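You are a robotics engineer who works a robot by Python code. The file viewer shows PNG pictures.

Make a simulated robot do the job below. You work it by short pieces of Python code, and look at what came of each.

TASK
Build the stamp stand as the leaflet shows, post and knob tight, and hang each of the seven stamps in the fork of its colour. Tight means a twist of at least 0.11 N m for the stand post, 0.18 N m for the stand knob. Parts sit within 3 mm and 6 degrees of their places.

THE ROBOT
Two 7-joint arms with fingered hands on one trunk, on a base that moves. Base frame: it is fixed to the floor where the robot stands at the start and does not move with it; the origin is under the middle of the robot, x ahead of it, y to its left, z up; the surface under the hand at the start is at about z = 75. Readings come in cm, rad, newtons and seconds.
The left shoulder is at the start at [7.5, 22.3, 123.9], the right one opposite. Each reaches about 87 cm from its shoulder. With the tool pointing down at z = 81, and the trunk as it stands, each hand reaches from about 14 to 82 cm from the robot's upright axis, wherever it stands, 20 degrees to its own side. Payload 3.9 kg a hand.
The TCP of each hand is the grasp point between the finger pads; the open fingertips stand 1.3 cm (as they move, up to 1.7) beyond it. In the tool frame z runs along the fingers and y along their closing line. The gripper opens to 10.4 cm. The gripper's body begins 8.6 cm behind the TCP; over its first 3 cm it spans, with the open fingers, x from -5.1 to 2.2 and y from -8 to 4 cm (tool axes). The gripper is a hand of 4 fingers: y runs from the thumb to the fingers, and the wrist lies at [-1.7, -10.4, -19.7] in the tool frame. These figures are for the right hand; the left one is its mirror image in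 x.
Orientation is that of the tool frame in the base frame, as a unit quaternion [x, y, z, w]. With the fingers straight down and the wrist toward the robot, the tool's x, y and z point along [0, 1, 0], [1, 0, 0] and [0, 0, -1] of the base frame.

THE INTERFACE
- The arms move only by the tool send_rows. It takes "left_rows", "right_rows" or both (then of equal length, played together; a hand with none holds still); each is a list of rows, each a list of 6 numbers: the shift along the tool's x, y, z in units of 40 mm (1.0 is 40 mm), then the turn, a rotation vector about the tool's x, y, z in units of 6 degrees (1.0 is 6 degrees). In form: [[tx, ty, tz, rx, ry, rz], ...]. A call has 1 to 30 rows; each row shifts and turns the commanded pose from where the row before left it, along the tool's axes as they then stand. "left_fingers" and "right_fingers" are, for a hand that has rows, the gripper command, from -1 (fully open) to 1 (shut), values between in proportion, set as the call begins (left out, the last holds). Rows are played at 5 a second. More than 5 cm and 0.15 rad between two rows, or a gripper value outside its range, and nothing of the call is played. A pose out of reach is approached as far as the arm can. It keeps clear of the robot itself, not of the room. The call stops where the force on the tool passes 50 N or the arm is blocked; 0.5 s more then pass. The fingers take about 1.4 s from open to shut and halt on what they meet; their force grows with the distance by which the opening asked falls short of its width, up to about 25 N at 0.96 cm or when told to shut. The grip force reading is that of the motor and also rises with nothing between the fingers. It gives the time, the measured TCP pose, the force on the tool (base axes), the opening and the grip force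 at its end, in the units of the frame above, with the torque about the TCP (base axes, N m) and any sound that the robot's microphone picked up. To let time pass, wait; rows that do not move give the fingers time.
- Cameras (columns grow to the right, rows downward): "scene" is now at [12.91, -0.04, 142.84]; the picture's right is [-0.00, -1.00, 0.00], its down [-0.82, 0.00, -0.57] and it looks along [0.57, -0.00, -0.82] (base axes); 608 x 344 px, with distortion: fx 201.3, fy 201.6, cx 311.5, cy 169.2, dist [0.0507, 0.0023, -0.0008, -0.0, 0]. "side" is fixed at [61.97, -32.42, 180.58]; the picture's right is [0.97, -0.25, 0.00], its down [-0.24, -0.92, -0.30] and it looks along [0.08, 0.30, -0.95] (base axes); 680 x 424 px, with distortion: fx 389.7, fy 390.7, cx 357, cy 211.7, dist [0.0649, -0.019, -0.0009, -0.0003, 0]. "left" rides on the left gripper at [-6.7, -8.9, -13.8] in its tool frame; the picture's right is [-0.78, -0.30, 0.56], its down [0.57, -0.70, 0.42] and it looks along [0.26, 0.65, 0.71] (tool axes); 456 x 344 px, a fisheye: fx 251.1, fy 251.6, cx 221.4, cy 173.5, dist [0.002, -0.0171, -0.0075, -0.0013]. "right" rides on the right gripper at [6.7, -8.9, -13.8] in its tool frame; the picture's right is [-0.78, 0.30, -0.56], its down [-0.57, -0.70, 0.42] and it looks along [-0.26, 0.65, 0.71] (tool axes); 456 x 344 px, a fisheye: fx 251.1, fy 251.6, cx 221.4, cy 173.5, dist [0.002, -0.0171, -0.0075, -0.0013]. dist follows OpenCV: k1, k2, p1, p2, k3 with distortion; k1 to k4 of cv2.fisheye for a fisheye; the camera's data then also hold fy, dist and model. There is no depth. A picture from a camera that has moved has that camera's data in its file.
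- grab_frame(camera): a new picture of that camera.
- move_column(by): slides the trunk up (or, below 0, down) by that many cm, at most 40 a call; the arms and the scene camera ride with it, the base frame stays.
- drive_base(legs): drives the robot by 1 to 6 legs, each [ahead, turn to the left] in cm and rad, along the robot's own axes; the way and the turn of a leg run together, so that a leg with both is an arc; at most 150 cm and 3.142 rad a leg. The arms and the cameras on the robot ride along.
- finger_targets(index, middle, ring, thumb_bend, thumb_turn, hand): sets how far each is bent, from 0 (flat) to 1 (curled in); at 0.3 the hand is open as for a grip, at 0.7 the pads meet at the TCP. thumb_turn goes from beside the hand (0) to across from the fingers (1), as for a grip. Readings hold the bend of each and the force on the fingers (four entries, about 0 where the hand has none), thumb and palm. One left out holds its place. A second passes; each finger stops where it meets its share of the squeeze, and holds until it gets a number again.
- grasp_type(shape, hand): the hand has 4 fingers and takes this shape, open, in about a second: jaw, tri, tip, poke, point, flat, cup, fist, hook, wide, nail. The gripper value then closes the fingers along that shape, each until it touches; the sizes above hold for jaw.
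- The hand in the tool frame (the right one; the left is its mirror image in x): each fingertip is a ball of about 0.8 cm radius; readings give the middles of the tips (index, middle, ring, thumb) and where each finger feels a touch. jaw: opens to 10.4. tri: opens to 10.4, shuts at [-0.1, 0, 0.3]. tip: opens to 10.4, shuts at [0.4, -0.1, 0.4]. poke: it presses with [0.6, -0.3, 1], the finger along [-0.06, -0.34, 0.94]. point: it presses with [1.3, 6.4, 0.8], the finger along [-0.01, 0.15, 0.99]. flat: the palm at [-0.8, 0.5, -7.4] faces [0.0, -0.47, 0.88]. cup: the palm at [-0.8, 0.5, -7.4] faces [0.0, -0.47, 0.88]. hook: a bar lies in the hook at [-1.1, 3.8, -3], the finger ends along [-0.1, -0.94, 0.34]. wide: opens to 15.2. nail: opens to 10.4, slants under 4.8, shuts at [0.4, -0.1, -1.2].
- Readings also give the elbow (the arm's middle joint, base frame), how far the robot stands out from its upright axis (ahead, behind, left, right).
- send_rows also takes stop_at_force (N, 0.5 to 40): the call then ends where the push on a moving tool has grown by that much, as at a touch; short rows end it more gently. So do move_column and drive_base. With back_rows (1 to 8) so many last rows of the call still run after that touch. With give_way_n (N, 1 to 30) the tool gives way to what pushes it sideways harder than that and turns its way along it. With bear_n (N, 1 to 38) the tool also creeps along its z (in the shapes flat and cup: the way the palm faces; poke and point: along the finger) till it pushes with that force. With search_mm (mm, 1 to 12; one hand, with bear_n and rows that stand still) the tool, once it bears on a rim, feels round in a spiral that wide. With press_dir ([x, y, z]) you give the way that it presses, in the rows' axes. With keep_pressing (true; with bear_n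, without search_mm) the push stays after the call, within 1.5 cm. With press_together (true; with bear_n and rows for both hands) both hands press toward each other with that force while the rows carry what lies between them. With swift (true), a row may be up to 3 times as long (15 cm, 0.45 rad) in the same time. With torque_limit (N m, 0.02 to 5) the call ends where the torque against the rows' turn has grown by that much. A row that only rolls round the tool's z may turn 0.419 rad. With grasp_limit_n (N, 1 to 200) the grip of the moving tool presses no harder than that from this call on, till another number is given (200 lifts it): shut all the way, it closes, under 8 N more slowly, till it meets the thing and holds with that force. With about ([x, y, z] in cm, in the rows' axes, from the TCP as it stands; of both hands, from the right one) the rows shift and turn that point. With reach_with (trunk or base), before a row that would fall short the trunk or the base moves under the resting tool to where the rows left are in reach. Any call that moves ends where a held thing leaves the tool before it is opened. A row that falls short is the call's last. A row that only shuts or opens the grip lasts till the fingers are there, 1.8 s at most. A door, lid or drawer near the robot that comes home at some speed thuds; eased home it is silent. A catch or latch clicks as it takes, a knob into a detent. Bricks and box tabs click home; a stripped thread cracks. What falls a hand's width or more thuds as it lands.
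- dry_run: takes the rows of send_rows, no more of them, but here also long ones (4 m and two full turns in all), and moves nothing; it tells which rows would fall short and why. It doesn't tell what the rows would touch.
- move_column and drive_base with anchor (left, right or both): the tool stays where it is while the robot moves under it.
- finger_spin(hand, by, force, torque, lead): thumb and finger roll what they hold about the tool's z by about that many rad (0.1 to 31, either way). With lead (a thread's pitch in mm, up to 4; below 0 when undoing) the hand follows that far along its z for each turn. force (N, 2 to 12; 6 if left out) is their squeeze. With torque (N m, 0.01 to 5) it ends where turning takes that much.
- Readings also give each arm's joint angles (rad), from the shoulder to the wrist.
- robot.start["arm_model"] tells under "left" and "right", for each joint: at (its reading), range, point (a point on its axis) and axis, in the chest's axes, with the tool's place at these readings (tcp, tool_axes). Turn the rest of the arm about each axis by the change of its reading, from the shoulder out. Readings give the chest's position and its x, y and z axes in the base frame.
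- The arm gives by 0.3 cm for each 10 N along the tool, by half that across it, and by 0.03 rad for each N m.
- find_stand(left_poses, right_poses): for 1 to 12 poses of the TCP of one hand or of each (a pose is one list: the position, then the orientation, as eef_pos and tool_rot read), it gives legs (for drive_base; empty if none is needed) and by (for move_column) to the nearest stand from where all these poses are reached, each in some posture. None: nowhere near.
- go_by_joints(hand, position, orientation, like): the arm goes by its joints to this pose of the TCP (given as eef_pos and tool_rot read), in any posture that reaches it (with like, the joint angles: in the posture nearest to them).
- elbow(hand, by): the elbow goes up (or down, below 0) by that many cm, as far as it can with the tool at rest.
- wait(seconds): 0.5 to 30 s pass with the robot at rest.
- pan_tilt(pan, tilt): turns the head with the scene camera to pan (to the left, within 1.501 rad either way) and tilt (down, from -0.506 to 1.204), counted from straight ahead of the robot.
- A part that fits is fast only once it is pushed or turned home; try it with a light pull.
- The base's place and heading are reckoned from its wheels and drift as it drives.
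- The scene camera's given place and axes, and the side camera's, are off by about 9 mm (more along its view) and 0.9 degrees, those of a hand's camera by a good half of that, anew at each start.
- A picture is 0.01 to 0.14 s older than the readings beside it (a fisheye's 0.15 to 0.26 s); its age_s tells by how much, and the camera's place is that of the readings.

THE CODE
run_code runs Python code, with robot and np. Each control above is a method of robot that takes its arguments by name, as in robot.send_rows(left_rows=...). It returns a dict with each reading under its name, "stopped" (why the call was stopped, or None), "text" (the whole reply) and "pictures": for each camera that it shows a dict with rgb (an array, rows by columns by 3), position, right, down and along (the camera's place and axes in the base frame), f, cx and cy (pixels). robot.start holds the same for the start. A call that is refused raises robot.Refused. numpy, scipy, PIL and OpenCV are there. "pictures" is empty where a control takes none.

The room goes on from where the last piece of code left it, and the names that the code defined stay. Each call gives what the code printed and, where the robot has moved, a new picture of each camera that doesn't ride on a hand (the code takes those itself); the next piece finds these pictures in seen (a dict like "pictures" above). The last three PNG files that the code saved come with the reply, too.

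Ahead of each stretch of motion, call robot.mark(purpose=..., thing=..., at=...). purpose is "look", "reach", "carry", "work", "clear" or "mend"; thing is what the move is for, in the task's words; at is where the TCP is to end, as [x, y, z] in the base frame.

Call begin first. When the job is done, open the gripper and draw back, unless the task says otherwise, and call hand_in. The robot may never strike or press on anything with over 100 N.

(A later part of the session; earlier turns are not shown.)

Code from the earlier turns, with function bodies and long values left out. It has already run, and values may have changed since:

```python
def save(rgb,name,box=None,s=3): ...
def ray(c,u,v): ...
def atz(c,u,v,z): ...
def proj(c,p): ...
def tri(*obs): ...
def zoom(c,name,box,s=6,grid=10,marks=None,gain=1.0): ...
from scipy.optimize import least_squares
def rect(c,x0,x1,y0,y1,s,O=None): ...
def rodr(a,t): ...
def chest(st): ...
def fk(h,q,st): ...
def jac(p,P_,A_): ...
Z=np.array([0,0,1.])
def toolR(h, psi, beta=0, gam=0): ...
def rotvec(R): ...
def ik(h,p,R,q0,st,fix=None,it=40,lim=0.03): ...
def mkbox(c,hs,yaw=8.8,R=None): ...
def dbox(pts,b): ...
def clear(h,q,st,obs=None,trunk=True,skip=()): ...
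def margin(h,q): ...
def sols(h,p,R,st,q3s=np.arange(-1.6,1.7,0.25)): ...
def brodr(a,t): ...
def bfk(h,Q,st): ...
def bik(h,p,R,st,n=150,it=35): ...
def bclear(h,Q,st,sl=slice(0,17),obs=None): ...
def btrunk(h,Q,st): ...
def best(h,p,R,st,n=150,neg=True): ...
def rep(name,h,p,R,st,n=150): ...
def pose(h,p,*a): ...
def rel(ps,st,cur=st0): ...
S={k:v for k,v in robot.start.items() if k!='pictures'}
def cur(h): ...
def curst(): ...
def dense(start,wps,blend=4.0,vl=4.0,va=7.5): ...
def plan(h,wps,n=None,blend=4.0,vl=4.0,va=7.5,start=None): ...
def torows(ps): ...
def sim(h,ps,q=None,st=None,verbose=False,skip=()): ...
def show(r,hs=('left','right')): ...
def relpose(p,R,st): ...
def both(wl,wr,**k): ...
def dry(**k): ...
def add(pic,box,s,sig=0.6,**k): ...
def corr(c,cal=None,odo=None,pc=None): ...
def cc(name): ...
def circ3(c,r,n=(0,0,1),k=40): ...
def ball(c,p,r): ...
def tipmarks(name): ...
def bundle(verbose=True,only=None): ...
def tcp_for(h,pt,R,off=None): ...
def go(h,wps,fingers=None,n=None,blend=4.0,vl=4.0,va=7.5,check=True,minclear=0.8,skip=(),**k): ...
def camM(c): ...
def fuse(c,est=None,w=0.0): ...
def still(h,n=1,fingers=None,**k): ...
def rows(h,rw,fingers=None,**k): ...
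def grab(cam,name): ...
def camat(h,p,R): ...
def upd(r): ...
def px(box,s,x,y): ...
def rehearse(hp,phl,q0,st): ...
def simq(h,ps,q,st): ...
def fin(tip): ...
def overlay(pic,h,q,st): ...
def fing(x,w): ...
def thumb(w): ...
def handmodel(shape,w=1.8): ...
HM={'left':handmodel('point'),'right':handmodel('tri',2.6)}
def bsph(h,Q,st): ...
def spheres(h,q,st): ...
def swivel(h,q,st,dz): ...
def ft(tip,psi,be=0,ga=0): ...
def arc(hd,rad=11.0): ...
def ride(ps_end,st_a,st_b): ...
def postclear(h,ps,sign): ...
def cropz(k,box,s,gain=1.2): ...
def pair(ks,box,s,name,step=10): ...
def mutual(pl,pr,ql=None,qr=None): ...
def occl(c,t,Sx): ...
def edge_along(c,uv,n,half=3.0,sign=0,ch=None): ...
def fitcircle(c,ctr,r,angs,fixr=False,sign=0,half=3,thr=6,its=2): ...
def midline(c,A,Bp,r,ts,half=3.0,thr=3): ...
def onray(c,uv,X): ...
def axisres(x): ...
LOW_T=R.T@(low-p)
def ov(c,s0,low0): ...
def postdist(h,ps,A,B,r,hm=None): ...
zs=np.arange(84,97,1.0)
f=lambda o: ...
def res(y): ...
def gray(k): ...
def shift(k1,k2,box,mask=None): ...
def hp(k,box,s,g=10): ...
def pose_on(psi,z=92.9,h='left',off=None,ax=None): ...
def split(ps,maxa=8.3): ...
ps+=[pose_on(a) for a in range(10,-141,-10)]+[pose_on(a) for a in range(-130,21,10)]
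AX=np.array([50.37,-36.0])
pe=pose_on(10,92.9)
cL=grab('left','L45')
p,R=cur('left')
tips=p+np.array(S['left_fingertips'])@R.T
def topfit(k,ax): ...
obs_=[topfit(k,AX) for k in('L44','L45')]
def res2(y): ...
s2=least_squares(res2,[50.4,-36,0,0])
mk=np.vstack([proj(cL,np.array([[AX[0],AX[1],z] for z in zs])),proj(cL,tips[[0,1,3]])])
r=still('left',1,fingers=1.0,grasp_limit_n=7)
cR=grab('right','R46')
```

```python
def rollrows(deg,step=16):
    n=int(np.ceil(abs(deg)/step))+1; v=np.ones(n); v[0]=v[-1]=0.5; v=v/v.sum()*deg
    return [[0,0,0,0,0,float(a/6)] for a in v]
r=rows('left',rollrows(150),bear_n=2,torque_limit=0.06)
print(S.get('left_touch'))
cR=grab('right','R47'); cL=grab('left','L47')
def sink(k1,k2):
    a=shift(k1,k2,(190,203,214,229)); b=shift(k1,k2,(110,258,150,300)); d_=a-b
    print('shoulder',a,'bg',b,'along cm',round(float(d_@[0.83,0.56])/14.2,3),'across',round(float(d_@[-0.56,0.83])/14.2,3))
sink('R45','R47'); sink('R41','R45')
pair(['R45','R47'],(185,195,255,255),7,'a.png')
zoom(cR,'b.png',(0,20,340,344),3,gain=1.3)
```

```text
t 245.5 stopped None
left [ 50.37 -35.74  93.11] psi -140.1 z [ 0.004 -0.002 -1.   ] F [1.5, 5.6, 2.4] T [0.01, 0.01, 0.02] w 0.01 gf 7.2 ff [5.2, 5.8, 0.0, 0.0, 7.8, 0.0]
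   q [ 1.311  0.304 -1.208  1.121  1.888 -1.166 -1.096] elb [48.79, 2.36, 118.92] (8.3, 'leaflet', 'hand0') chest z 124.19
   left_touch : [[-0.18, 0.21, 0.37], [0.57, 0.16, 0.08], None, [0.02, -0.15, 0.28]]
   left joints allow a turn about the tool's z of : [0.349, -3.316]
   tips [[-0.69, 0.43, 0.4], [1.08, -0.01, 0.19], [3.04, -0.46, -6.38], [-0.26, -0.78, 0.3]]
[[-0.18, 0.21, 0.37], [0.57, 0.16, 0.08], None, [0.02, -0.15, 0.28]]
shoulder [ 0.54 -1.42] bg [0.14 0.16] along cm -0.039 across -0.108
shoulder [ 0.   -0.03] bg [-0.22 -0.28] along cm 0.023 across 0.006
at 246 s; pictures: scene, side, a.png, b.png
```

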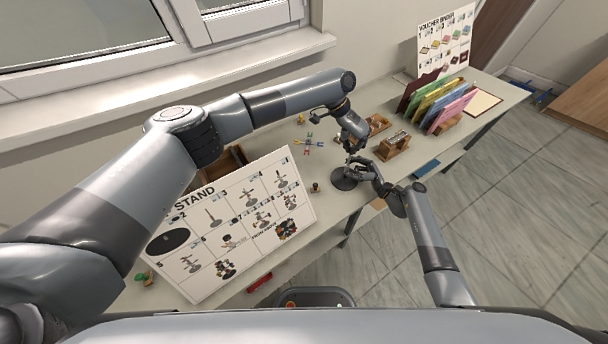

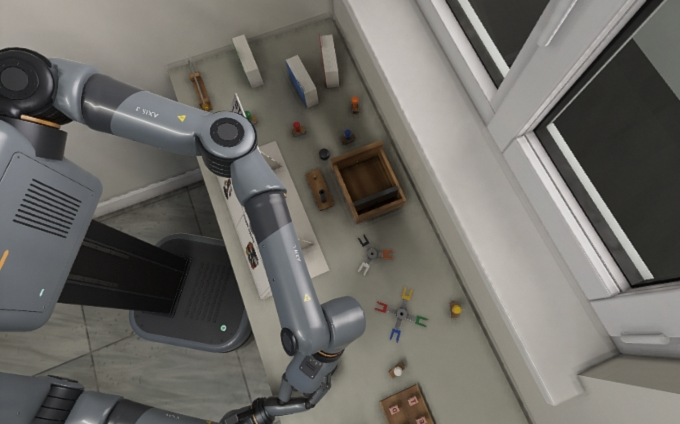

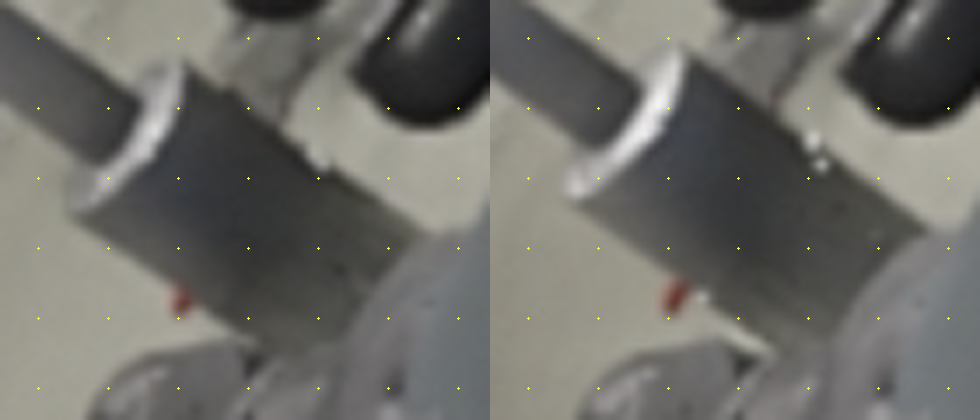

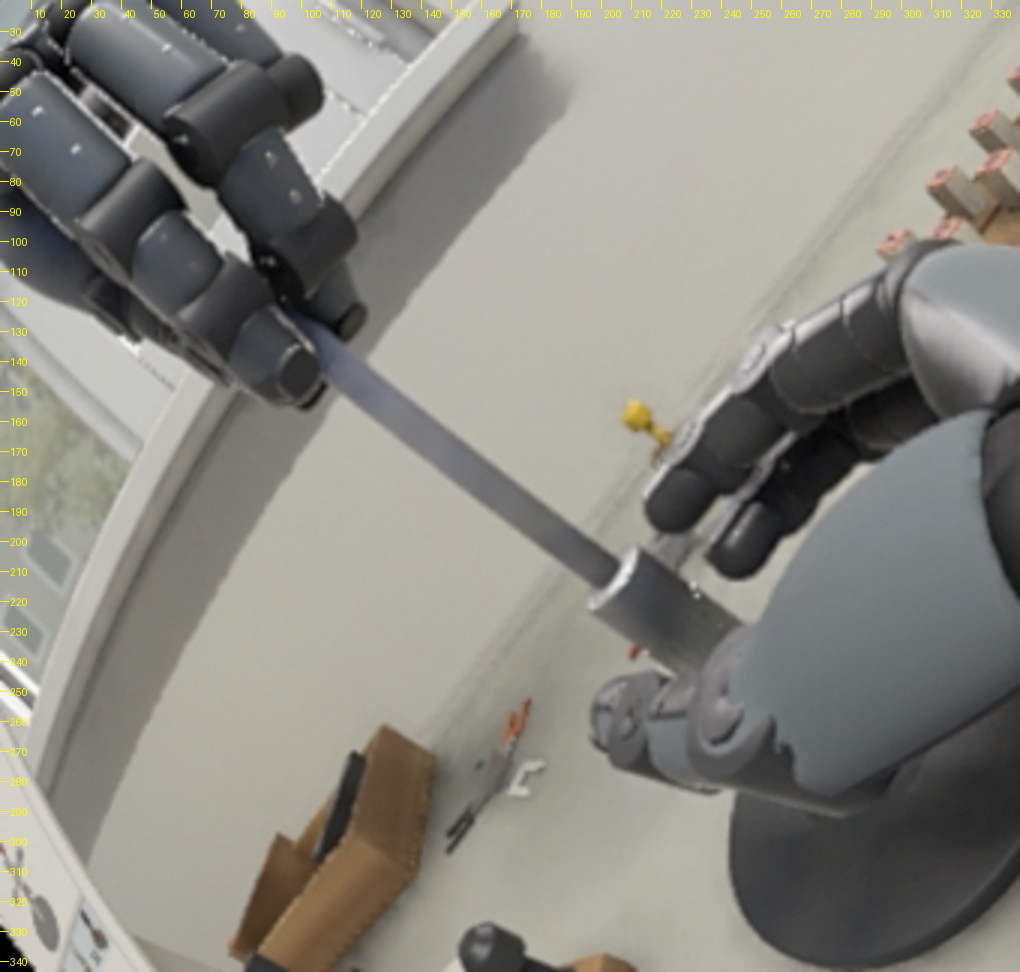

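```python
def windback(deg=150):
    r=upd(robot.send_rows(left_rows=[[0]*6]*2+rollrows(-deg,22),left_fingers=0.45)); show(r,('left',)); return r
r=windback()
cR=grab('right','R48'); sink('R45','R48')
r=still('left',1,fingers=1.0); print(S.get('left_touch'))
```

```text
t 249.2 stopped None
left [ 50.24 -35.93  93.09] psi 9.8 z [-0.001 -0.002 -1.   ] F [0.4, 0.4, 0.7] T [-0.01, 0.01, -0.01] w 2.83 gf 0.0 ff [0.0, 0.0, 0.1, 0.1, 0.0, 0.0]
   q [ 1.182  0.07  -1.319  1.337  0.572 -1.805  2.04 ] elb [43.67, -1.18, 113.37] (7.8, 'leaflet', 'fore') chest z 124.24
   left joints allow a turn about the tool's z of : [2.967, -0.524]
shoulder [-0.05  0.16] bg [0.03 0.1 ] along cm -0.002 across 0.007
t 250.9 stopped None
left [ 50.23 -35.89  93.05] psi 9.6 z [ 0.  0. -1.] F [-1.0, 0.4, 0.4] T [0.0, 0.01, 0.01] w 0.03 gf 5.0 ff [1.3, 1.3, 0.0, 0.0, 3.6, 0.0]
   q [ 1.182  0.068 -1.321  1.337  0.574 -1.806  2.037] elb [43.51, -1.08, 113.28] (7.8, 'leaflet', 'fore') chest z 124.24
   left_mean force : [-0.19, 0.23, 0.23]
   left_touch : [[-0.2, 0.51, 0.39], [0.61, 0.26, 0.3], None, [0.03, -0.11, 0.3]]
   right_mean force : [0.07, -0.16, 0.06]
   left joints allow a turn about the tool's z of : [2.967, -0.524]
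   tips [[-0.77, 0.95, 0.36], [1.07, 0.32, 0.42], [3.03, -0.66, -5.48], [0.06, -0.75, 0.31]]
[[-0.2, 0.51, 0.39], [0.61, 0.26, 0.3], None, [0.03, -0.11, 0.3]]
at 251 s; pictures: scene, side
```

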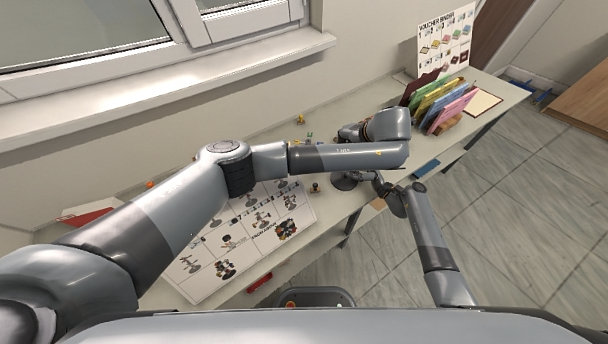

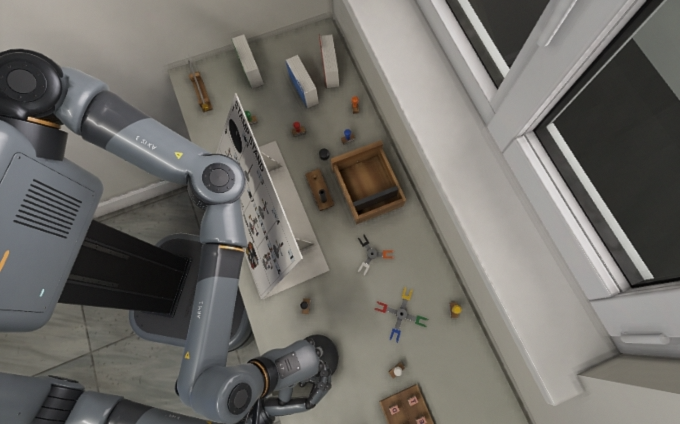

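```python
def meanT(h,n=12):
    T=[];F=[]
    for i in range(n):
        g=robot.grab_frame(camera='side'); T.append(g[h+'_wrist_torque']); F.append(g[h+'_ft_force'])
    return np.mean(T,0).round(3),np.std(T,0).round(3),np.mean(F,0).round(2),g['time']
g=robot.grab_frame(camera='side'); print([k for k in g])
print(meanT('left',8))
```

```text
['stopped', 'text', 'taken', 'pictures']
Traceback (most recent call last):
  File "code101", line 7, in <module>
    print(meanT('left',8))
          ~~~~~^^^^^^^^^^
  File "code101", line 4, in meanT
    g=robot.grab_frame(camera='side'); T.append(g[h+'_wrist_torque']); F.append(g[h+'_ft_force'])
                                                ~^^^^^^^^^^^^^^^^^^^
KeyError: 'left_wrist_torque'
at 251 s; pictures: none, as the robot has not moved
```

```python
robot.mark(purpose='work',thing='stand post',at=[50.3,-36.0,93.1])
r=rows('left',[[0]*6]+rollrows(150,11),fingers=1.0,grasp_limit_n=10,bear_n=3,torque_limit=0.04,about=[0.12,0.2,0])
print(S.get('left_touch'))
cR=grab('right','R49'); cL=grab('left','L49'); sink('R48','R49')
pair(['R48','R49'],(185,195,255,255),7,'a.png')
```

```text
t 254.6 stopped None
left [ 50.7  -35.44  92.84] psi -139.5 z [ 0.005  0.006 -1.   ] F [1.8, 2.0, 1.1] T [0.01, -0.01, -0.02] w 0.03 gf 9.6 ff [4.0, 8.5, 0.0, 0.0, 8.4, 0.1]
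   q [ 1.29   0.311 -1.185  1.133  1.861 -1.18  -1.086] elb [48.67, 2.91, 118.21] (8.1, 'leaflet', 'hand0') chest z 124.3
   left_touch : [[-0.2, 0.72, 0.3], [0.53, 0.73, -0.32], None, [0.05, 0.29, 0.08]]
   left joints allow a turn about the tool's z of : [0.349, -3.316]
   tips [[-0.68, 0.73, 0.31], [1.1, -0.13, 0.05], [2.96, -0.53, -6.39], [-0.22, -0.31, 0.03]]
[[-0.2, 0.72, 0.3], [0.53, 0.73, -0.32], None, [0.05, 0.29, 0.08]]
shoulder [ 1.91 -1.28] bg [0.04 0.15] along cm 0.053 across -0.157
at 255 s; pictures: scene, side, a.png
```

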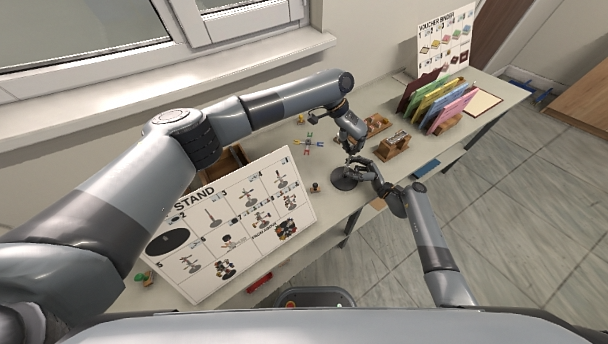

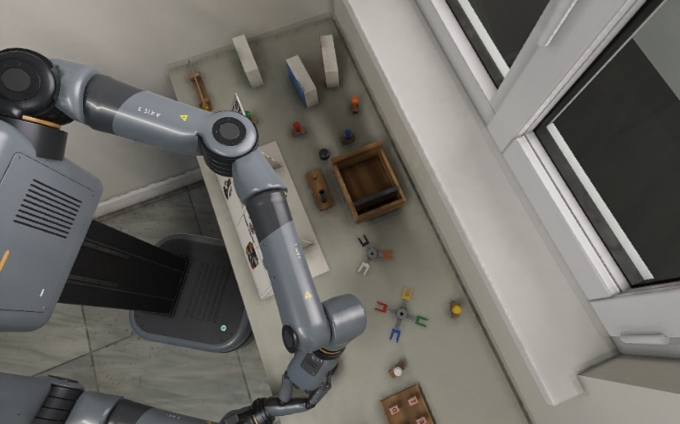

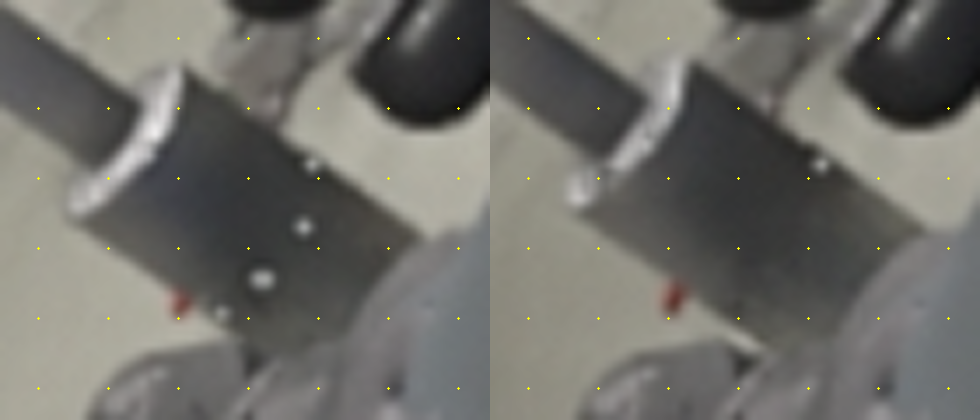

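```python
def windback(deg=150,ab=(0.12,0.2,0)):
    r=upd(robot.send_rows(left_rows=[[0]*6]*3+rollrows(-deg,22),left_fingers=0.4,about=list(ab))); show(r,('left',)); return r
r=windback()
cR=grab('right','R50'); cL=grab('left','L50'); sink('R48','R50'); sink('R40','R50')
pair(['R48','R50'],(185,195,255,255),7,'a.png')
pair(['R48','R50'],(235,270,385,344),4,'b.png')
pair(['L45','L50'],(190,180,340,300),4,'c.png')
```

```text
t 258.3 stopped None
left [ 49.96 -35.86  92.84] psi 10.1 z [-0.002  0.001 -1.   ] F [0.4, 1.4, -0.7] T [0.02, -0.01, -0.02] w 3.03 gf 0.1 ff [0.1, 0.1, 0.1, 0.0, 0.0, 0.0]
   q [ 1.159  0.054 -1.306  1.325  0.545 -1.817  2.032] elb [43.0, -1.23, 112.73] (7.6, 'leaflet', 'fore') chest z 124.3
   left joints allow a turn about the tool's z of : [2.967, -0.524]
shoulder [0. 0.] bg [-0.04 -0.06] along cm 0.005 across 0.002
shoulder [1.34 1.11] bg [0.04 0.13] along cm 0.115 across 0.006
at 258 s; pictures: scene, side, a.png, b.png, c.png
```

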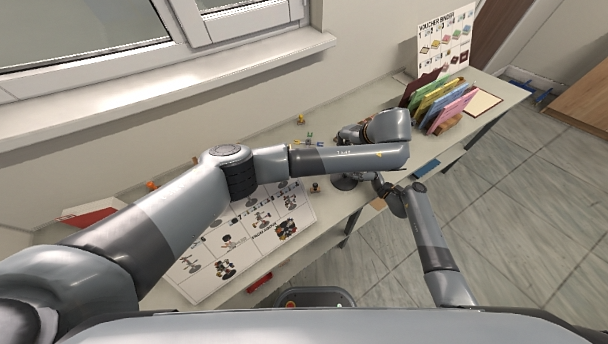

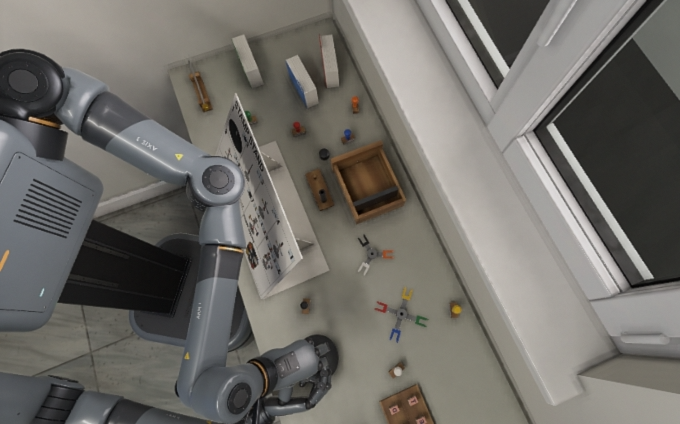

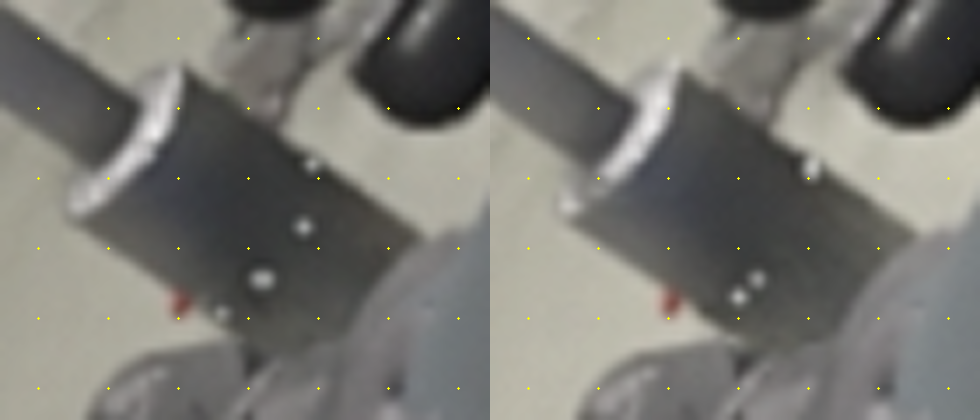

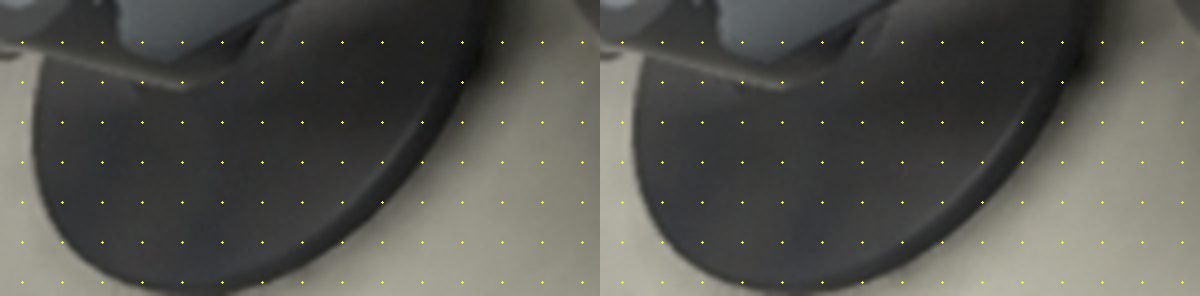

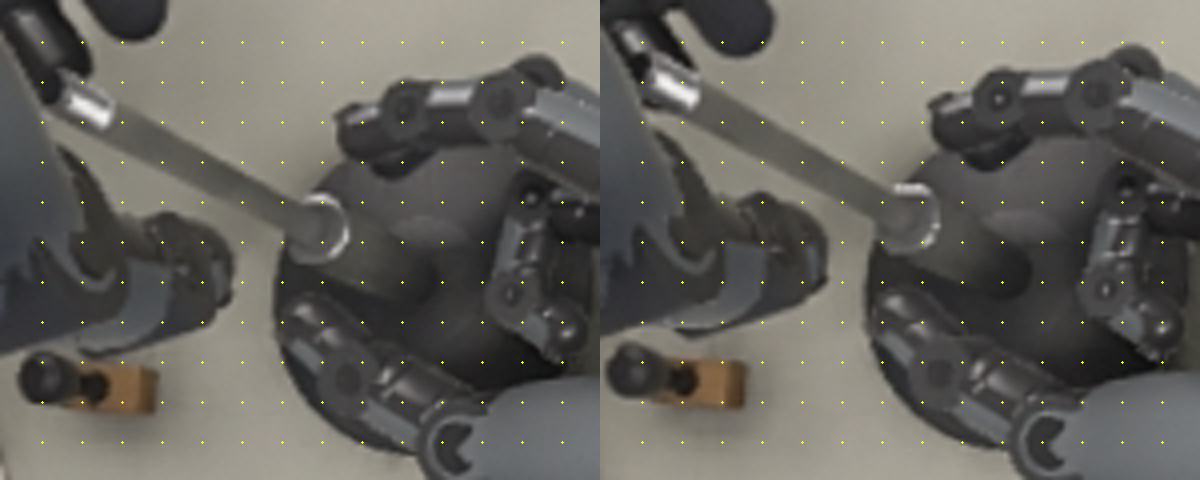

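```python
from scipy.ndimage import map_coordinates, gaussian_filter
def shift(k1,k2,box,sg=0.8):
    a=gaussian_filter(gray(k1).astype(float),sg); b=gaussian_filter(gray(k2).astype(float),sg); x0,y0,x1,y1=box
    Y,X=np.mgrid[y0:y1,x0:x1]; A=a[y0:y1,x0:x1]; m=8; bb=b[y0-m:y1+m,x0-m:x1+m]
    f=lambda s:(map_coordinates(bb,[Y-y0+m+s[1]-1,X-x0+m+s[0]-1],order=3,mode='nearest')*s[2]+s[3]-A).ravel()
    s=least_squares(f,[1.1,1.1,1,1.0],loss='soft_l1',f_scale=4,diff_step=1e-3); return (s.x[:2]-1).round(2)
def sink(k1,k2):
    a=shift(k1,k2,(190,212,204,229)); a2=shift(k1,k2,(196,200,214,212)); b=shift(k1,k2,(110,258,150,300)); d_=(a+a2)/2-b
    print(k1,k2,'shoulder',a,a2,'bg',b,'along cm',round(float(d_@[0.83,0.56])/14.2,3),'across',round(float(d_@[-0.56,0.83])/14.2,3))
for k in('R40','R42','R43','R44','R45','R46','R47','R48','R49','R50'): sink('R41',k)
pair(['R40','R44','R50'],(188,198,222,232),14,'a.png',step=5)
```

```text
R41 R40 shoulder [-1.17 -0.62] [-1.23 -0.85] bg [-0.38 -0.56] along cm -0.055 across 0.022
R41 R42 shoulder [-0.07  0.1 ] [ 0.  -0.1] bg [0.05 0.02] along cm -0.006 across 0.002
R41 R43 shoulder [ 0.08 -0.46] [ 0.06 -0.58] bg [-0.05 -0.01] along cm -0.013 across -0.035
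R41 R44 shoulder [0.02 0.12] [0.1  0.15] bg [-0.06 -0.19] along cm 0.02 across 0.014
R41 R45 shoulder [0.06 0.02] [-0.15 -0.12] bg [-0.29 -0.48] along cm 0.031 across 0.015
R41 R46 shoulder [-0.11  0.23] [-0.16  0.13] bg [-0.16 -0.42] along cm 0.025 across 0.034
R41 R47 shoulder [ 1.04 -1.95] [ 1.67 -2.28] bg [ 0.09 -0.2 ] along cm -0.002 across -0.162
R41 R48 shoulder [-0.45  0.61] [-0.26  0.27] bg [-0.2  -0.27] along cm 0.019 across 0.048
R41 R49 shoulder [ 1.34 -0.72] [ 1.9  -0.98] bg [-0.04 -0.16] along cm 0.07 across -0.106
R41 R50 shoulder [0.24 0.32] [0.44 0.3 ] bg [-0.31 -0.37] along cm 0.065 across 0.014
at 258 s; pictures: a.png
```

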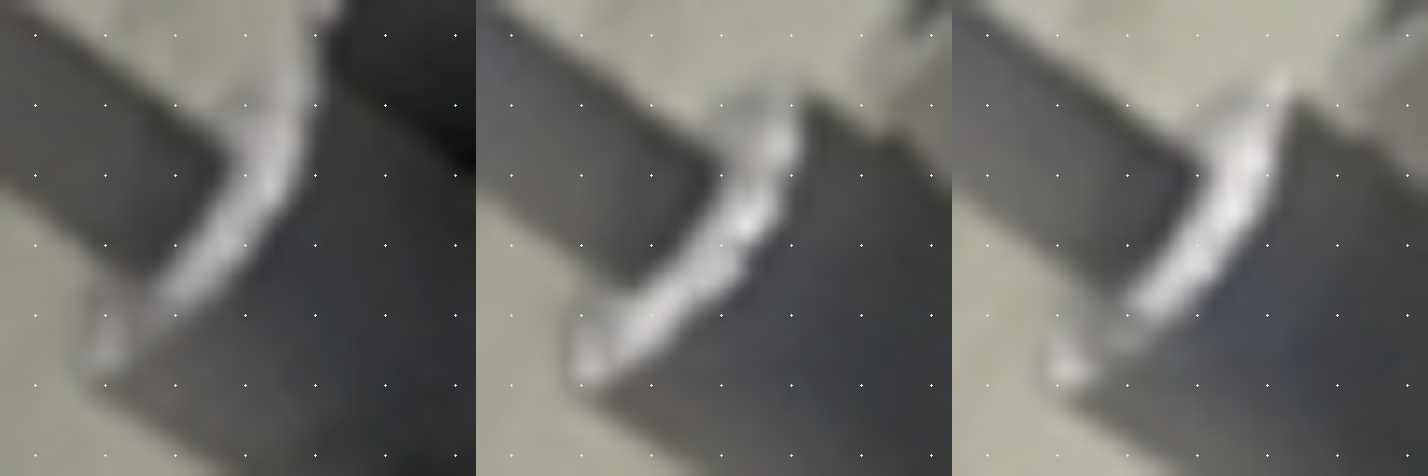

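```python
P0=np.array([50.25,-35.95,92.95]); AB=[0.12,0.1,0]
def stroke(k,grip=5,lim=0.035,deg=150):
    p,R=cur('left'); d_=R.T@(P0-p); d_[2]=0
    if np.linalg.norm(d_)>0.15: r=upd(robot.send_rows(left_rows=[[float(d_[0]/4),float(d_[1]/4),0,0,0,0]],left_fingers=0.62))
    r=upd(robot.send_rows(left_rows=[[0]*6],left_fingers=1.0,grasp_limit_n=grip)); print('grip',S['left_eef_pos'],S['left_finger forces'],S.get('left_touch'))
    r=upd(robot.send_rows(left_rows=rollrows(deg,14),bear_n=2,torque_limit=lim,about=AB)); p,R=cur('left'); psi=np.degrees(np.arctan2(R[1,1],R[0,1]))
    print('end',r['time'],r['stopped'],p,round(psi,1),'F',S['left_ft_force'],'T',S['left_wrist_torque'],S['left_finger forces'],S.get('left_touch'))
    if r['stopped']: return r
    r=upd(robot.send_rows(left_rows=[[0]*6]*2+rollrows(psi-10,22),left_fingers=0.45,about=AB)); print('back',S['left_eef_pos'],S['left_elbow'],clear('left',np.array(S['left_joint angles']),curst(),skip=('plate',)))
    grab('right','R%d'%k); sink('R41','R%d'%k); return r
robot.mark(purpose='work',thing='stand post',at=[50.3,-36.0,93.0])
r=stroke(51)
if not r['stopped']: r=stroke(52)
```

```text
grip [50.33, -36.06, 92.88] [0.6, 0.2, 0.0, 0.0, 2.4, 0.0] [[-0.19, 0.28, 0.44], None, None, [0.1, -0.3, 0.28]]
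end 263.1 None [ 50.56 -35.59  92.6 ] -140.1 F [-0.4, 2.1, 1.8] T [0.0, 0.04, 0.01] [3.4, 2.9, 0.0, 0.0, 4.4, 0.0] [[-0.21, 0.4, 0.36], [0.47, 0.35, 0.15], None, [-0.02, -0.04, 0.24]]
back [50.42, -35.92, 92.59] [42.79, -1.25, 111.99] (7.0, 'leaflet', 'fore')
R41 R51 shoulder [0.02 0.82] [-0.08  0.65] bg [-0.35 -0.31] along cm 0.06 across 0.048
grip [50.47, -35.95, 92.52] [2.5, 1.4, 0.0, 0.0, 4.0, 0.1] [[-0.13, 0.32, 0.33], [0.44, 0.3, 0.31], None, [0.08, -0.32, 0.32]]
end 272.2 None [ 50.59 -35.51  92.37] -140.2 F [-0.2, 0.9, 1.2] T [-0.02, 0.02, 0.0] [4.1, 5.4, 0.0, 0.0, 5.9, 0.0] [[-0.2, 0.42, 0.41], [0.6, 0.25, 0.35], None, [0.12, -0.11, 0.34]]
back [50.27, -36.01, 92.26] [42.19, -1.48, 110.82] (6.9, 'leaflet', 'fore')
R41 R52 shoulder [0.79 0.91] [0.94 1.06] bg [-0.17 -0.24] along cm 0.109 across 0.031
at 275 s; pictures: scene, side
```

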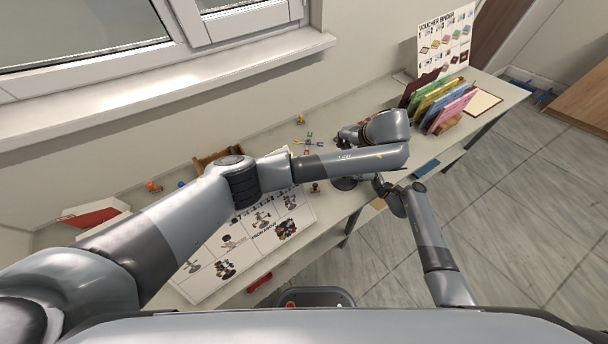

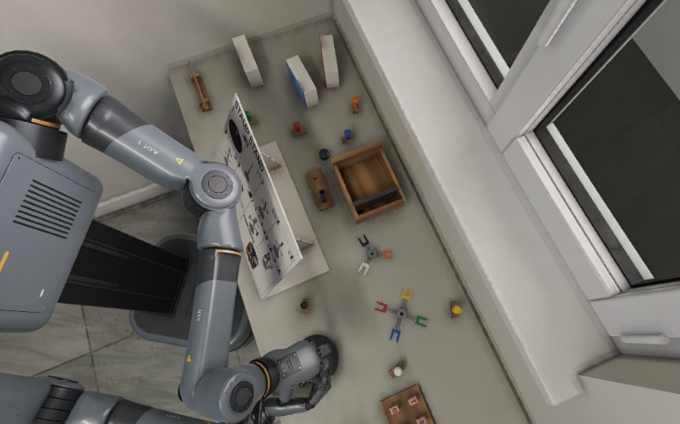

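```python
def strokeclear():
    p,R=cur('left'); ps=[(p,R)]+[(p,toolR('left',a)) for a in list(range(0,-141,-10))+list(range(-130,11,10))]
    q=np.array(S['left_joint angles'],float); st=curst(); w=(99,)
    for p_,R_ in ps[1:]:
        q,e=ik('left',p_,R_,q,st); w=min(w,clear('left',q,st,skip=('plate',)))
    return w
print(strokeclear())
def stroke(k,grip=5.5,lim=0.035,deg=150):
    if strokeclear()[0]<4.5:
        upd(robot.elbow(hand='left',by=6)); print('elbow',S['left_elbow'],strokeclear())
    p,R=cur('left'); d_=R.T@(P0-p); d_[2]=0
    if np.linalg.norm(d_)>0.25: r=upd(robot.send_rows(left_rows=[[float(d_[0]/4),float(d_[1]/4),0,0,0,0]],left_fingers=0.62))
    r=upd(robot.send_rows(left_rows=[[0]*6],left_fingers=1.0,grasp_limit_n=grip)); print('grip',r['time'],S['left_eef_pos'],S['left_finger forces'],S.get('left_touch'))
    r=upd(robot.send_rows(left_rows=rollrows(deg,14),torque_limit=lim,about=AB)); p,R=cur('left'); psi=np.degrees(np.arctan2(R[1,1],R[0,1]))
    print('end',r['time'],r['stopped'],p,round(psi,1),'F',S['left_ft_force'],'T',S['left_wrist_torque'],S['left_finger forces'],S.get('left_touch'),S['left_elbow'])
    if r['stopped']: return r
    r=upd(robot.send_rows(left_rows=[[0]*6]*2+rollrows(psi-10,22),left_fingers=0.55,about=AB)); print('back',r['time'],S['left_eef_pos'],S['left_elbow'])
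    grab('right','R%d'%k); sink('R41','R%d'%k); return r
P0=np.array([50.3,-36.0,92.5])
r=stroke(53)
if not r['stopped']: r=stroke(54)
```

```text
(4.6, 'leaflet', 'fore')
grip 277.3 [50.23, -36.03, 92.24] [3.7, 1.0, 0.0, 0.0, 3.3, 0.1] [[-0.2, 0.33, 0.41], [0.53, 0.39, 0.31], None, [0.02, -0.2, 0.31]]
end 280.2 None [ 50.38 -35.56  92.2 ] -139.8 F [0.1, 1.7, 0.9] T [-0.02, 0.03, 0.0] [4.1, 5.2, 0.0, 0.0, 5.5, 0.0] [[-0.17, 0.27, 0.41], [0.63, 0.47, 0.3], None, [0.09, -0.17, 0.27]] [48.21, 2.54, 117.55]
back 283.4 [50.52, -35.99, 92.28] [42.7, -0.88, 111.41]
R41 R53 shoulder [1.52 1.45] [1.21 1.23] bg [-0.14 -0.2 ] along cm 0.149 across 0.031
grip 284.9 [50.42, -35.87, 92.39] [3.8, 0.3, 0.0, 0.0, 4.4, 0.0] [[-0.33, 0.29, 0.34], [0.45, 0.25, 0.25], None, [0.11, -0.31, 0.33]]
end 287.7 None [ 50.51 -35.52  92.37] -140.2 F [2.1, 0.7, 1.6] T [0.01, 0.02, 0.03] [4.3, 5.9, 0.0, 0.0, 5.8, 0.0] [[-0.2, 0.27, 0.53], [0.62, 0.23, 0.16], None, [0.13, -0.07, 0.28]] [48.01, 2.62, 117.56]
back 291.5 [50.37, -35.92, 92.37] [42.47, -1.54, 111.84]
R41 R54 shoulder [2.18 1.31] [2.07 1.17] bg [-0.14 -0.38] along cm 0.196 across 0.005
at 292 s; pictures: scene, side
```

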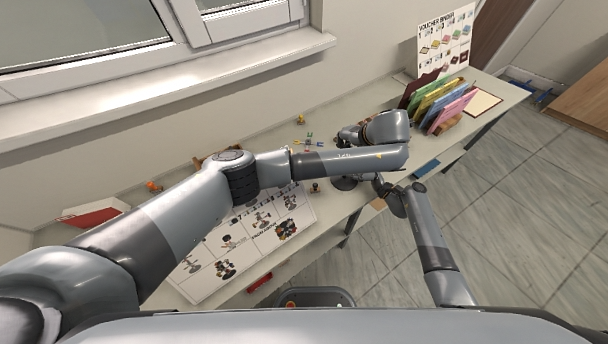

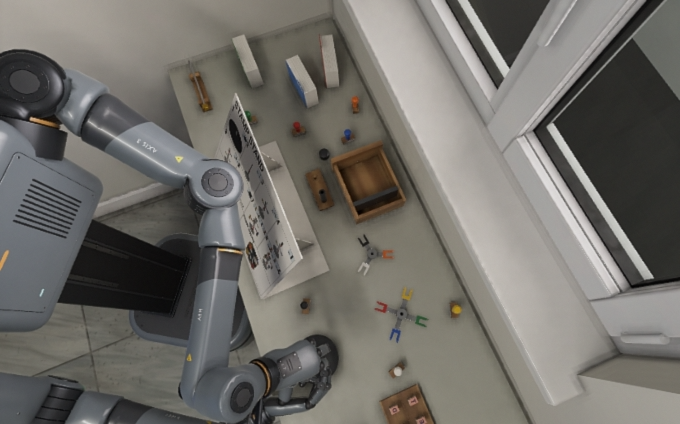

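```python
def sinkv(k1,k2):
    a=shift(k1,k2,(190,212,204,229)); a2=shift(k1,k2,(196,200,214,212)); b=shift(k1,k2,(110,258,150,300)); d_=(a+a2)/2-b
    return float(d_@[0.83,0.56])/14.2
k=55
for i in range(3):
    r=stroke(k)
    if r['stopped']: break
    dv=sinkv('R%d'%(k-1),'R%d'%k); print('step',round(dv,3)); k+=1
    if dv<0.015: break
print(k)
```

```text
grip 293.2 [50.38, -35.96, 92.36] [3.7, 2.4, 0.0, 0.1, 4.5, 0.0] [[-0.21, 0.4, 0.38], [0.48, 0.33, 0.36], None, [0.13, -0.37, 0.33]]
end 296.0 None [ 50.57 -35.77  92.23] -140.2 F [0.6, 3.1, -0.5] T [0.05, 0.02, 0.0] [5.5, 7.3, 0.0, 0.0, 6.0, 0.0] [[-0.16, 0.23, 0.42], [0.62, 0.31, 0.3], None, [0.11, -0.13, 0.3]] [48.51, 2.76, 118.4]
back 299.6 [50.34, -36.02, 92.31] [43.13, -1.17, 112.51]
R41 R55 shoulder [2.29 1.79] [2.45 1.39] bg [-0.17 -0.32] along cm 0.224 across 0.011
step 0.017
grip 301.0 [50.32, -36.07, 92.28] [2.8, 1.0, 0.0, 0.0, 3.4, 0.1] [[-0.25, 0.34, 0.54], [0.55, 0.38, 0.43], None, [0.14, -0.15, 0.36]]
end 303.8 None [ 50.46 -35.66  92.34] -139.8 F [0.5, 4.3, 1.6] T [0.01, 0.01, 0.02] [4.6, 5.3, 0.1, 0.1, 7.0, 0.0] [[-0.13, 0.32, 0.36], [0.5, 0.31, 0.35], None, [0.0, -0.14, 0.27]] [48.43, 2.73, 118.58]
back 307.0 [50.36, -35.87, 92.14] [43.81, -1.25, 113.21]
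R41 R56 shoulder [2.97 2.18] [2.56 2.05] bg [-0.14 -0.21] along cm 0.261 across 0.021
step 0.021
grip 309.0 [50.34, -36.01, 92.31] [3.1, 1.1, 0.0, 0.0, 3.5, 0.0] [[-0.25, 0.49, 0.5], [0.5, 0.33, 0.29], None, [0.15, -0.3, 0.3]]
end 311.8 None [ 50.56 -35.64  92.18] -139.8 F [2.5, 1.3, 0.3] T [0.01, -0.01, 0.02] [3.3, 5.8, 0.0, 0.0, 5.4, 0.0] [[-0.22, 0.54, 0.42], [0.66, 0.3, 0.1], None, [0.08, 0.05, 0.18]] [48.64, 3.07, 118.86]
back 315.2 [50.27, -35.79, 92.32] [44.06, -1.46, 114.27]
R41 R57 shoulder [3.65 2.17] [3.36 1.75] bg [-0.22 -0.41] along cm 0.311 across -0.008
step 0.056
58
at 315 s; pictures: scene, side
```

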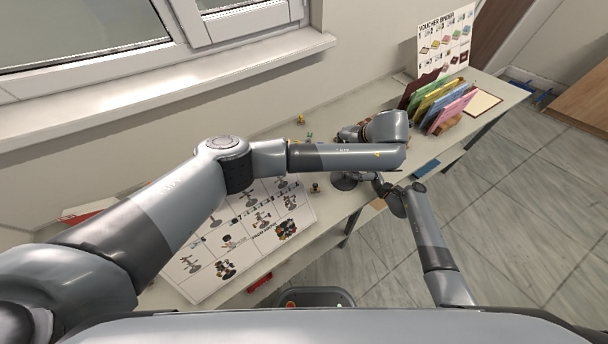

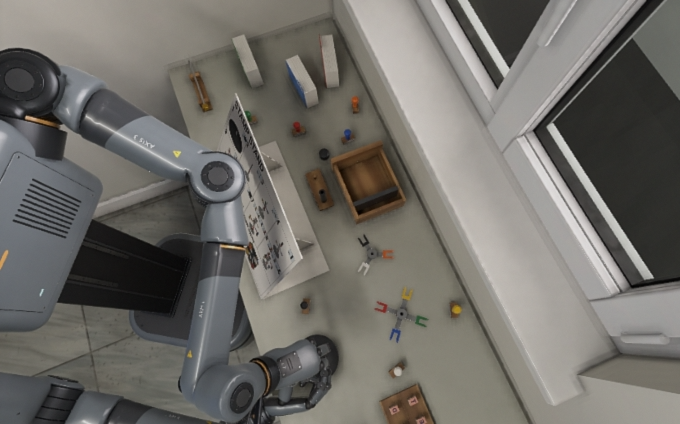

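```python
k=58
for i in range(3):
    r=stroke(k)
    if r['stopped']: break
    dv=sinkv('R41','R%d'%k)-sinkv('R41','R%d'%(k-1)); print('step',round(dv,3)); k+=1
    if dv<0.012: break
print(k)
cL=grab('left','L60'); pair(['L50','L60'],(255,205,335,285),7,'a.png')
```

```text
grip 316.9 [50.25, -35.79, 92.27] [3.0, 0.9, 0.0, 0.0, 4.0, 0.0] [[-0.31, 0.52, 0.42], [0.38, 0.2, 0.26], None, [-0.03, -0.19, 0.24]]
end 319.8 None [ 50.5  -35.72  92.28] -140.2 F [1.3, 2.9, 0.0] T [0.02, 0.03, 0.01] [3.2, 4.4, 0.1, 0.0, 5.7, 0.0] [[-0.19, 0.41, 0.34], [0.63, 0.29, 0.07], None, [0.08, -0.02, 0.34]] [48.52, 2.28, 118.91]
back 323.1 [50.46, -35.96, 92.27] [44.58, -1.59, 115.12]
R41 R58 shoulder [3.55 2.44] [3.33 2.14] bg [-0.28 -0.41] along cm 0.324 across 0.011
step 0.013
grip 325.0 [50.44, -35.96, 92.24] [2.6, 1.0, 0.1, 0.0, 3.5, 0.0] [[-0.28, 0.39, 0.41], [0.52, 0.2, 0.36], None, [-0.06, -0.33, 0.29]]
end 327.8 None [ 50.57 -35.63  92.12] -140.1 F [0.6, 3.2, 0.0] T [0.0, 0.01, 0.03] [3.3, 3.6, 0.1, 0.0, 4.6, 0.0] [[-0.15, 0.45, 0.42], [0.52, 0.09, 0.1], None, [0.15, -0.17, 0.21]] [48.64, 1.98, 119.54]
back 331.2 [50.34, -35.93, 92.41] [45.64, -1.97, 118.36]
R41 R59 shoulder [3.78 2.93] [3.63 2.84] bg [-0.3  -0.34] along cm 0.361 across 0.031
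step 0.037
grip 332.5 [50.24, -36.08, 92.23] [2.3, 0.7, 0.0, 0.1, 3.1, 0.1] [[-0.23, 0.43, 0.35], [0.53, 0.42, 0.31], None, [0.07, -0.26, 0.34]]
end 335.4 None [ 50.58 -35.66  92.29] -140.2 F [1.4, 1.4, 0.0] T [-0.01, 0.0, 0.02] [3.8, 6.6, 0.1, 0.0, 6.4, 0.1] [[-0.12, 0.36, 0.39], [0.53, 0.27, 0.3], None, [0.01, -0.05, 0.34]] [48.54, 2.4, 120.74]
back 338.8 [50.36, -36.05, 92.3] [45.59, -2.57, 120.64]
R41 R60 shoulder [3.82 3.09] [-2.17 -1.05] bg [-0.31 -0.21] along cm 0.115 across 0.027
step -0.246
61
at 339 s; pictures: scene, side, a.png
```

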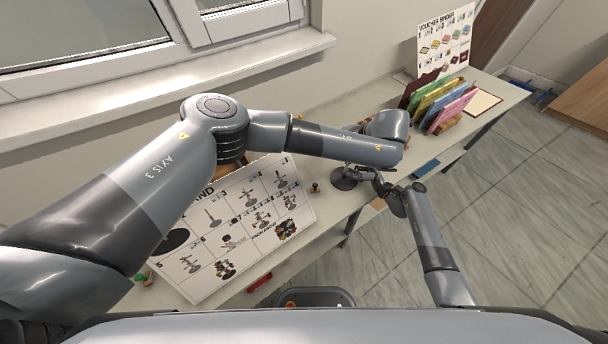

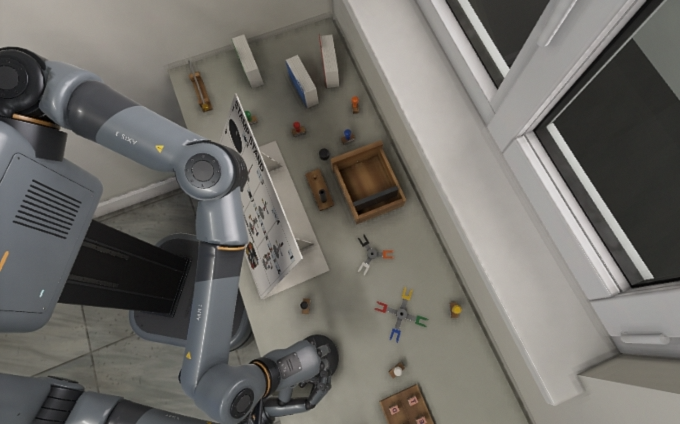

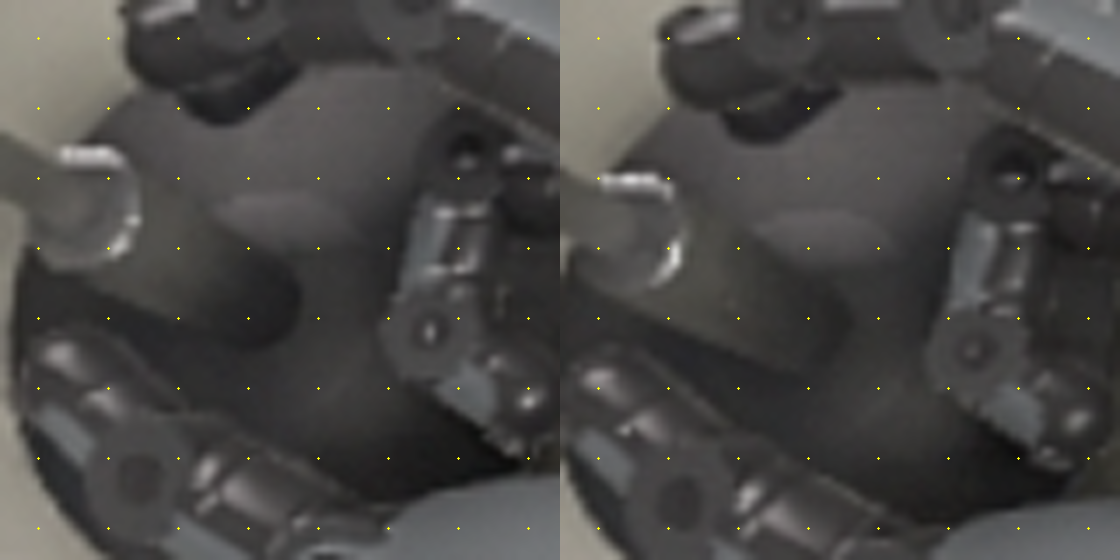

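```python
def sink2(k1,k2):
    a=shift(k1,k2,(193,203,217,232)); b=shift(k1,k2,(110,258,150,300)); b2=shift(k1,k2,(203,150,219,165)); d_=a-(b+b2)/2
    print(k1,k2,a,b,b2,'along',round(float(d_@[0.83,0.56])/14.2,3),'across',round(float(d_@[-0.56,0.83])/14.2,3))
for k_ in (54,55,56,57,59,60): sink2('R58','R%d'%k_)
pair(['R57','R58','R59','R60'],(192,201,222,233),12,'a.png',step=5)
```

```text
R58 R54 [-1.42 -0.99] [0.12 0.03] [-0.   -0.11] along -0.124 across 0.003
R58 R55 [-1.01 -0.66] [0.09 0.08] [ 0.12 -0.02] along -0.092 across 0.004
R58 R56 [-0.8  -0.06] [0.14 0.22] [0.16 0.17] along -0.066 across 0.023
R58 R57 [ 0.11 -0.28] [ 0.05 -0.01] [ 0.01 -0.1 ] along -0.004 across -0.016
R58 R59 [0.25 0.59] [-0.03  0.08] [0.07 0.19] along 0.031 across 0.018
R58 R60 [0.17 0.85] [-0.05  0.19] [-0.14  0.11] along 0.043 across 0.03
at 339 s; pictures: a.png
```

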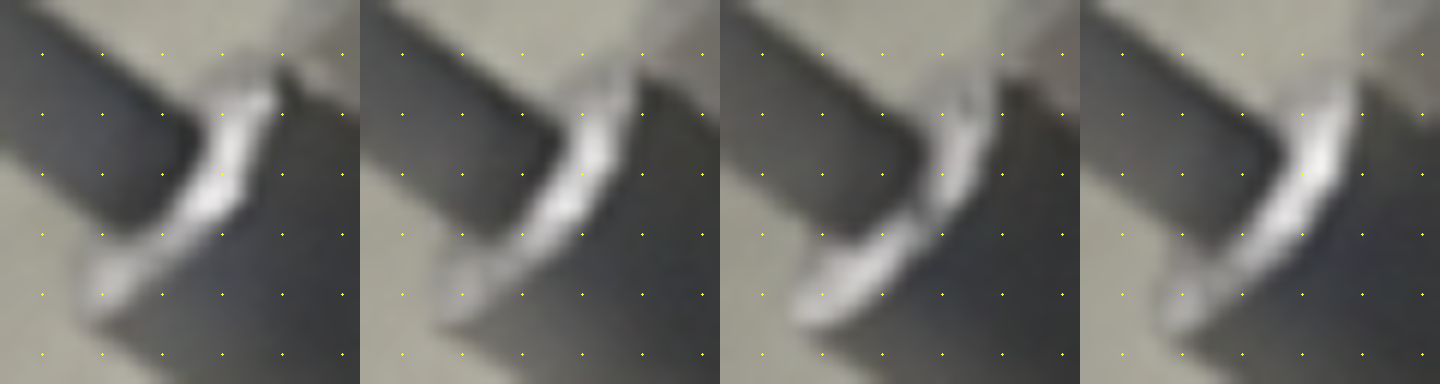

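```python
HM['right']=handmodel('tri',3.0)
cR=cc('R60'); pr,Rr=cur('right'); low=pr+Rr@LOW_T; print(low)
mR,ER=midline(cR,np.r_[low[:2],85],np.r_[low[:2],94],0.4,np.arange(0.5,5.6,0.5),half=3.5); print(mR[:,3].round(2))
for m in mR[[0,-1]]:
    n=np.cross(Z,m[:3]); n/=np.linalg.norm(n); print('off',n.round(2),n@(low-cR['position']))
AXR=low[:2].copy()
def side(psi,z=82.3,beta=84,off=(-0.1,-0.05,0.15)):
    R=toolR('right',psi,beta); return np.r_[AXR,z]-R@np.array(off),R
for rng in (range(-38,-111,-8),range(-38,21,8)):
    ps=[cur('right')]+[side(a) for a in rng]
    q=sim('right',ps,verbose=True,skip=('plate',)); mutual([cur('left')],ps)
```

```text
[ 50.27953123 -35.6783923   76.53591646]
[0.76 0.76 0.76 0.77 0.76 0.77 0.77 0.76 0.77 0.76 0.76]
off [-0.34  0.94  0.  ] 0.05742592805109562
off [-0.34  0.94  0.  ] 0.061624395226759415
[ 50.2 -35.8  82.4] [-0.06  0.24 -0.03  1.51  1.83 -0.7  -0.16] 0.01 (3.2, 'table', 'hand2')
[ 50.2 -35.8  82.4] [-0.13  0.19 -0.05  1.6   1.78 -0.55 -0.14] 0.0 (3.2, 'table', 'hand2')
[ 50.2 -35.8  82.4] [-0.2   0.12 -0.07  1.66  1.73 -0.4  -0.14] 0.0 (3.2, 'table', 'hand2')
[ 50.2 -35.8  82.4] [-0.26  0.05 -0.09  1.71  1.69 -0.26 -0.17] 0.01 (3.2, 'table', 'hand2')
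[ 50.2 -35.8  82.4] [-0.3  -0.07 -0.08  1.73  1.69 -0.18 -0.28] 0.01 (3.2, 'table', 'hand2')
[ 50.2 -35.8  82.4] [-0.34 -0.29  0.03  1.74  1.75 -0.21 -0.53] 0.01 (-0.8, 'trunk', 'upper')
[ 50.1 -35.7  82.4] [-0.36 -0.37  0.1   1.68  2.28 -0.22 -1.11] 0.45 (-2.5, 'trunk', 'upper')
[ 50.1 -35.7  82.4] [-0.35 -0.37  0.15  1.55  2.83 -0.33 -1.73] 3.05 (-2.4, 'trunk', 'upper')
[ 50.1 -35.7  82.4] [-0.32 -0.37  0.25  1.5   2.83 -0.43 -1.91] 9.27 (-2.1, 'trunk', 'upper')
[ 50.1 -35.7  82.4] [-0.27 -0.37  0.36  1.45  2.83 -0.55 -2.07] 14.78 (-1.6, 'trunk', 'upper')
right sim: rows 10 maxerr 14.78 worst (-2.5, 'trunk', 'upper') at 6 end q [-0.27 -0.37  0.36  1.45  2.83 -0.55 -2.07] elb [  3. -13.  97.] minmargin (0.03, 2)
mutual (8.4, 0, 'hand14', 'hand14')
[ 50.2 -35.8  82.4] [-0.06  0.24 -0.03  1.51  1.83 -0.7  -0.16] 0.01 (3.2, 'table', 'hand2')
[ 50.3 -35.8  82.4] [ 0.03  0.28 -0.03  1.4   1.87 -0.85 -0.18] 0.0 (3.2, 'table', 'hand2')
[ 50.3 -35.8  82.4] [ 0.14  0.32 -0.03  1.26  1.91 -1.01 -0.21] 0.01 (3.2, 'table', 'hand2')
[ 50.3 -35.8  82.4] [ 0.26  0.34 -0.04  1.1   1.93 -1.16 -0.26] 0.01 (3.0, 'table', 'wrist')
[ 50.3 -35.8  82.4] [ 0.41  0.35 -0.06  0.88  1.94 -1.33 -0.33] 0.0 (2.8, 'table', 'wrist')
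[ 50.3 -35.8  82.4] [ 0.67  0.34 -0.06  0.45  1.91 -1.52 -0.49] 0.01 (1.7, 'cradle', 'wrist')
[ 50.4 -35.8  82.4] [ 0.64  0.24  0.24  0.57  1.55 -1.69 -0.41] 3.19 (1.2, 'cradle', 'wrist')
[ 50.4 -35.8  82.4] [ 0.75  0.27  0.18  0.42  1.55 -1.78 -0.47] 8.49 (0.3, 'cradle', 'wrist')
right sim: rows 8 maxerr 8.49 worst (0.3, 'cradle', 'wrist') at 7 end q [ 0.75  0.27  0.18  0.42  1.55 -1.78 -0.47] elb [ 21. -39. 106.] minmargin (0.22, 6)
mutual (1.0, 8, 'wrist', 'fore')
at 339 s; pictures: none, as the robot has not moved
```

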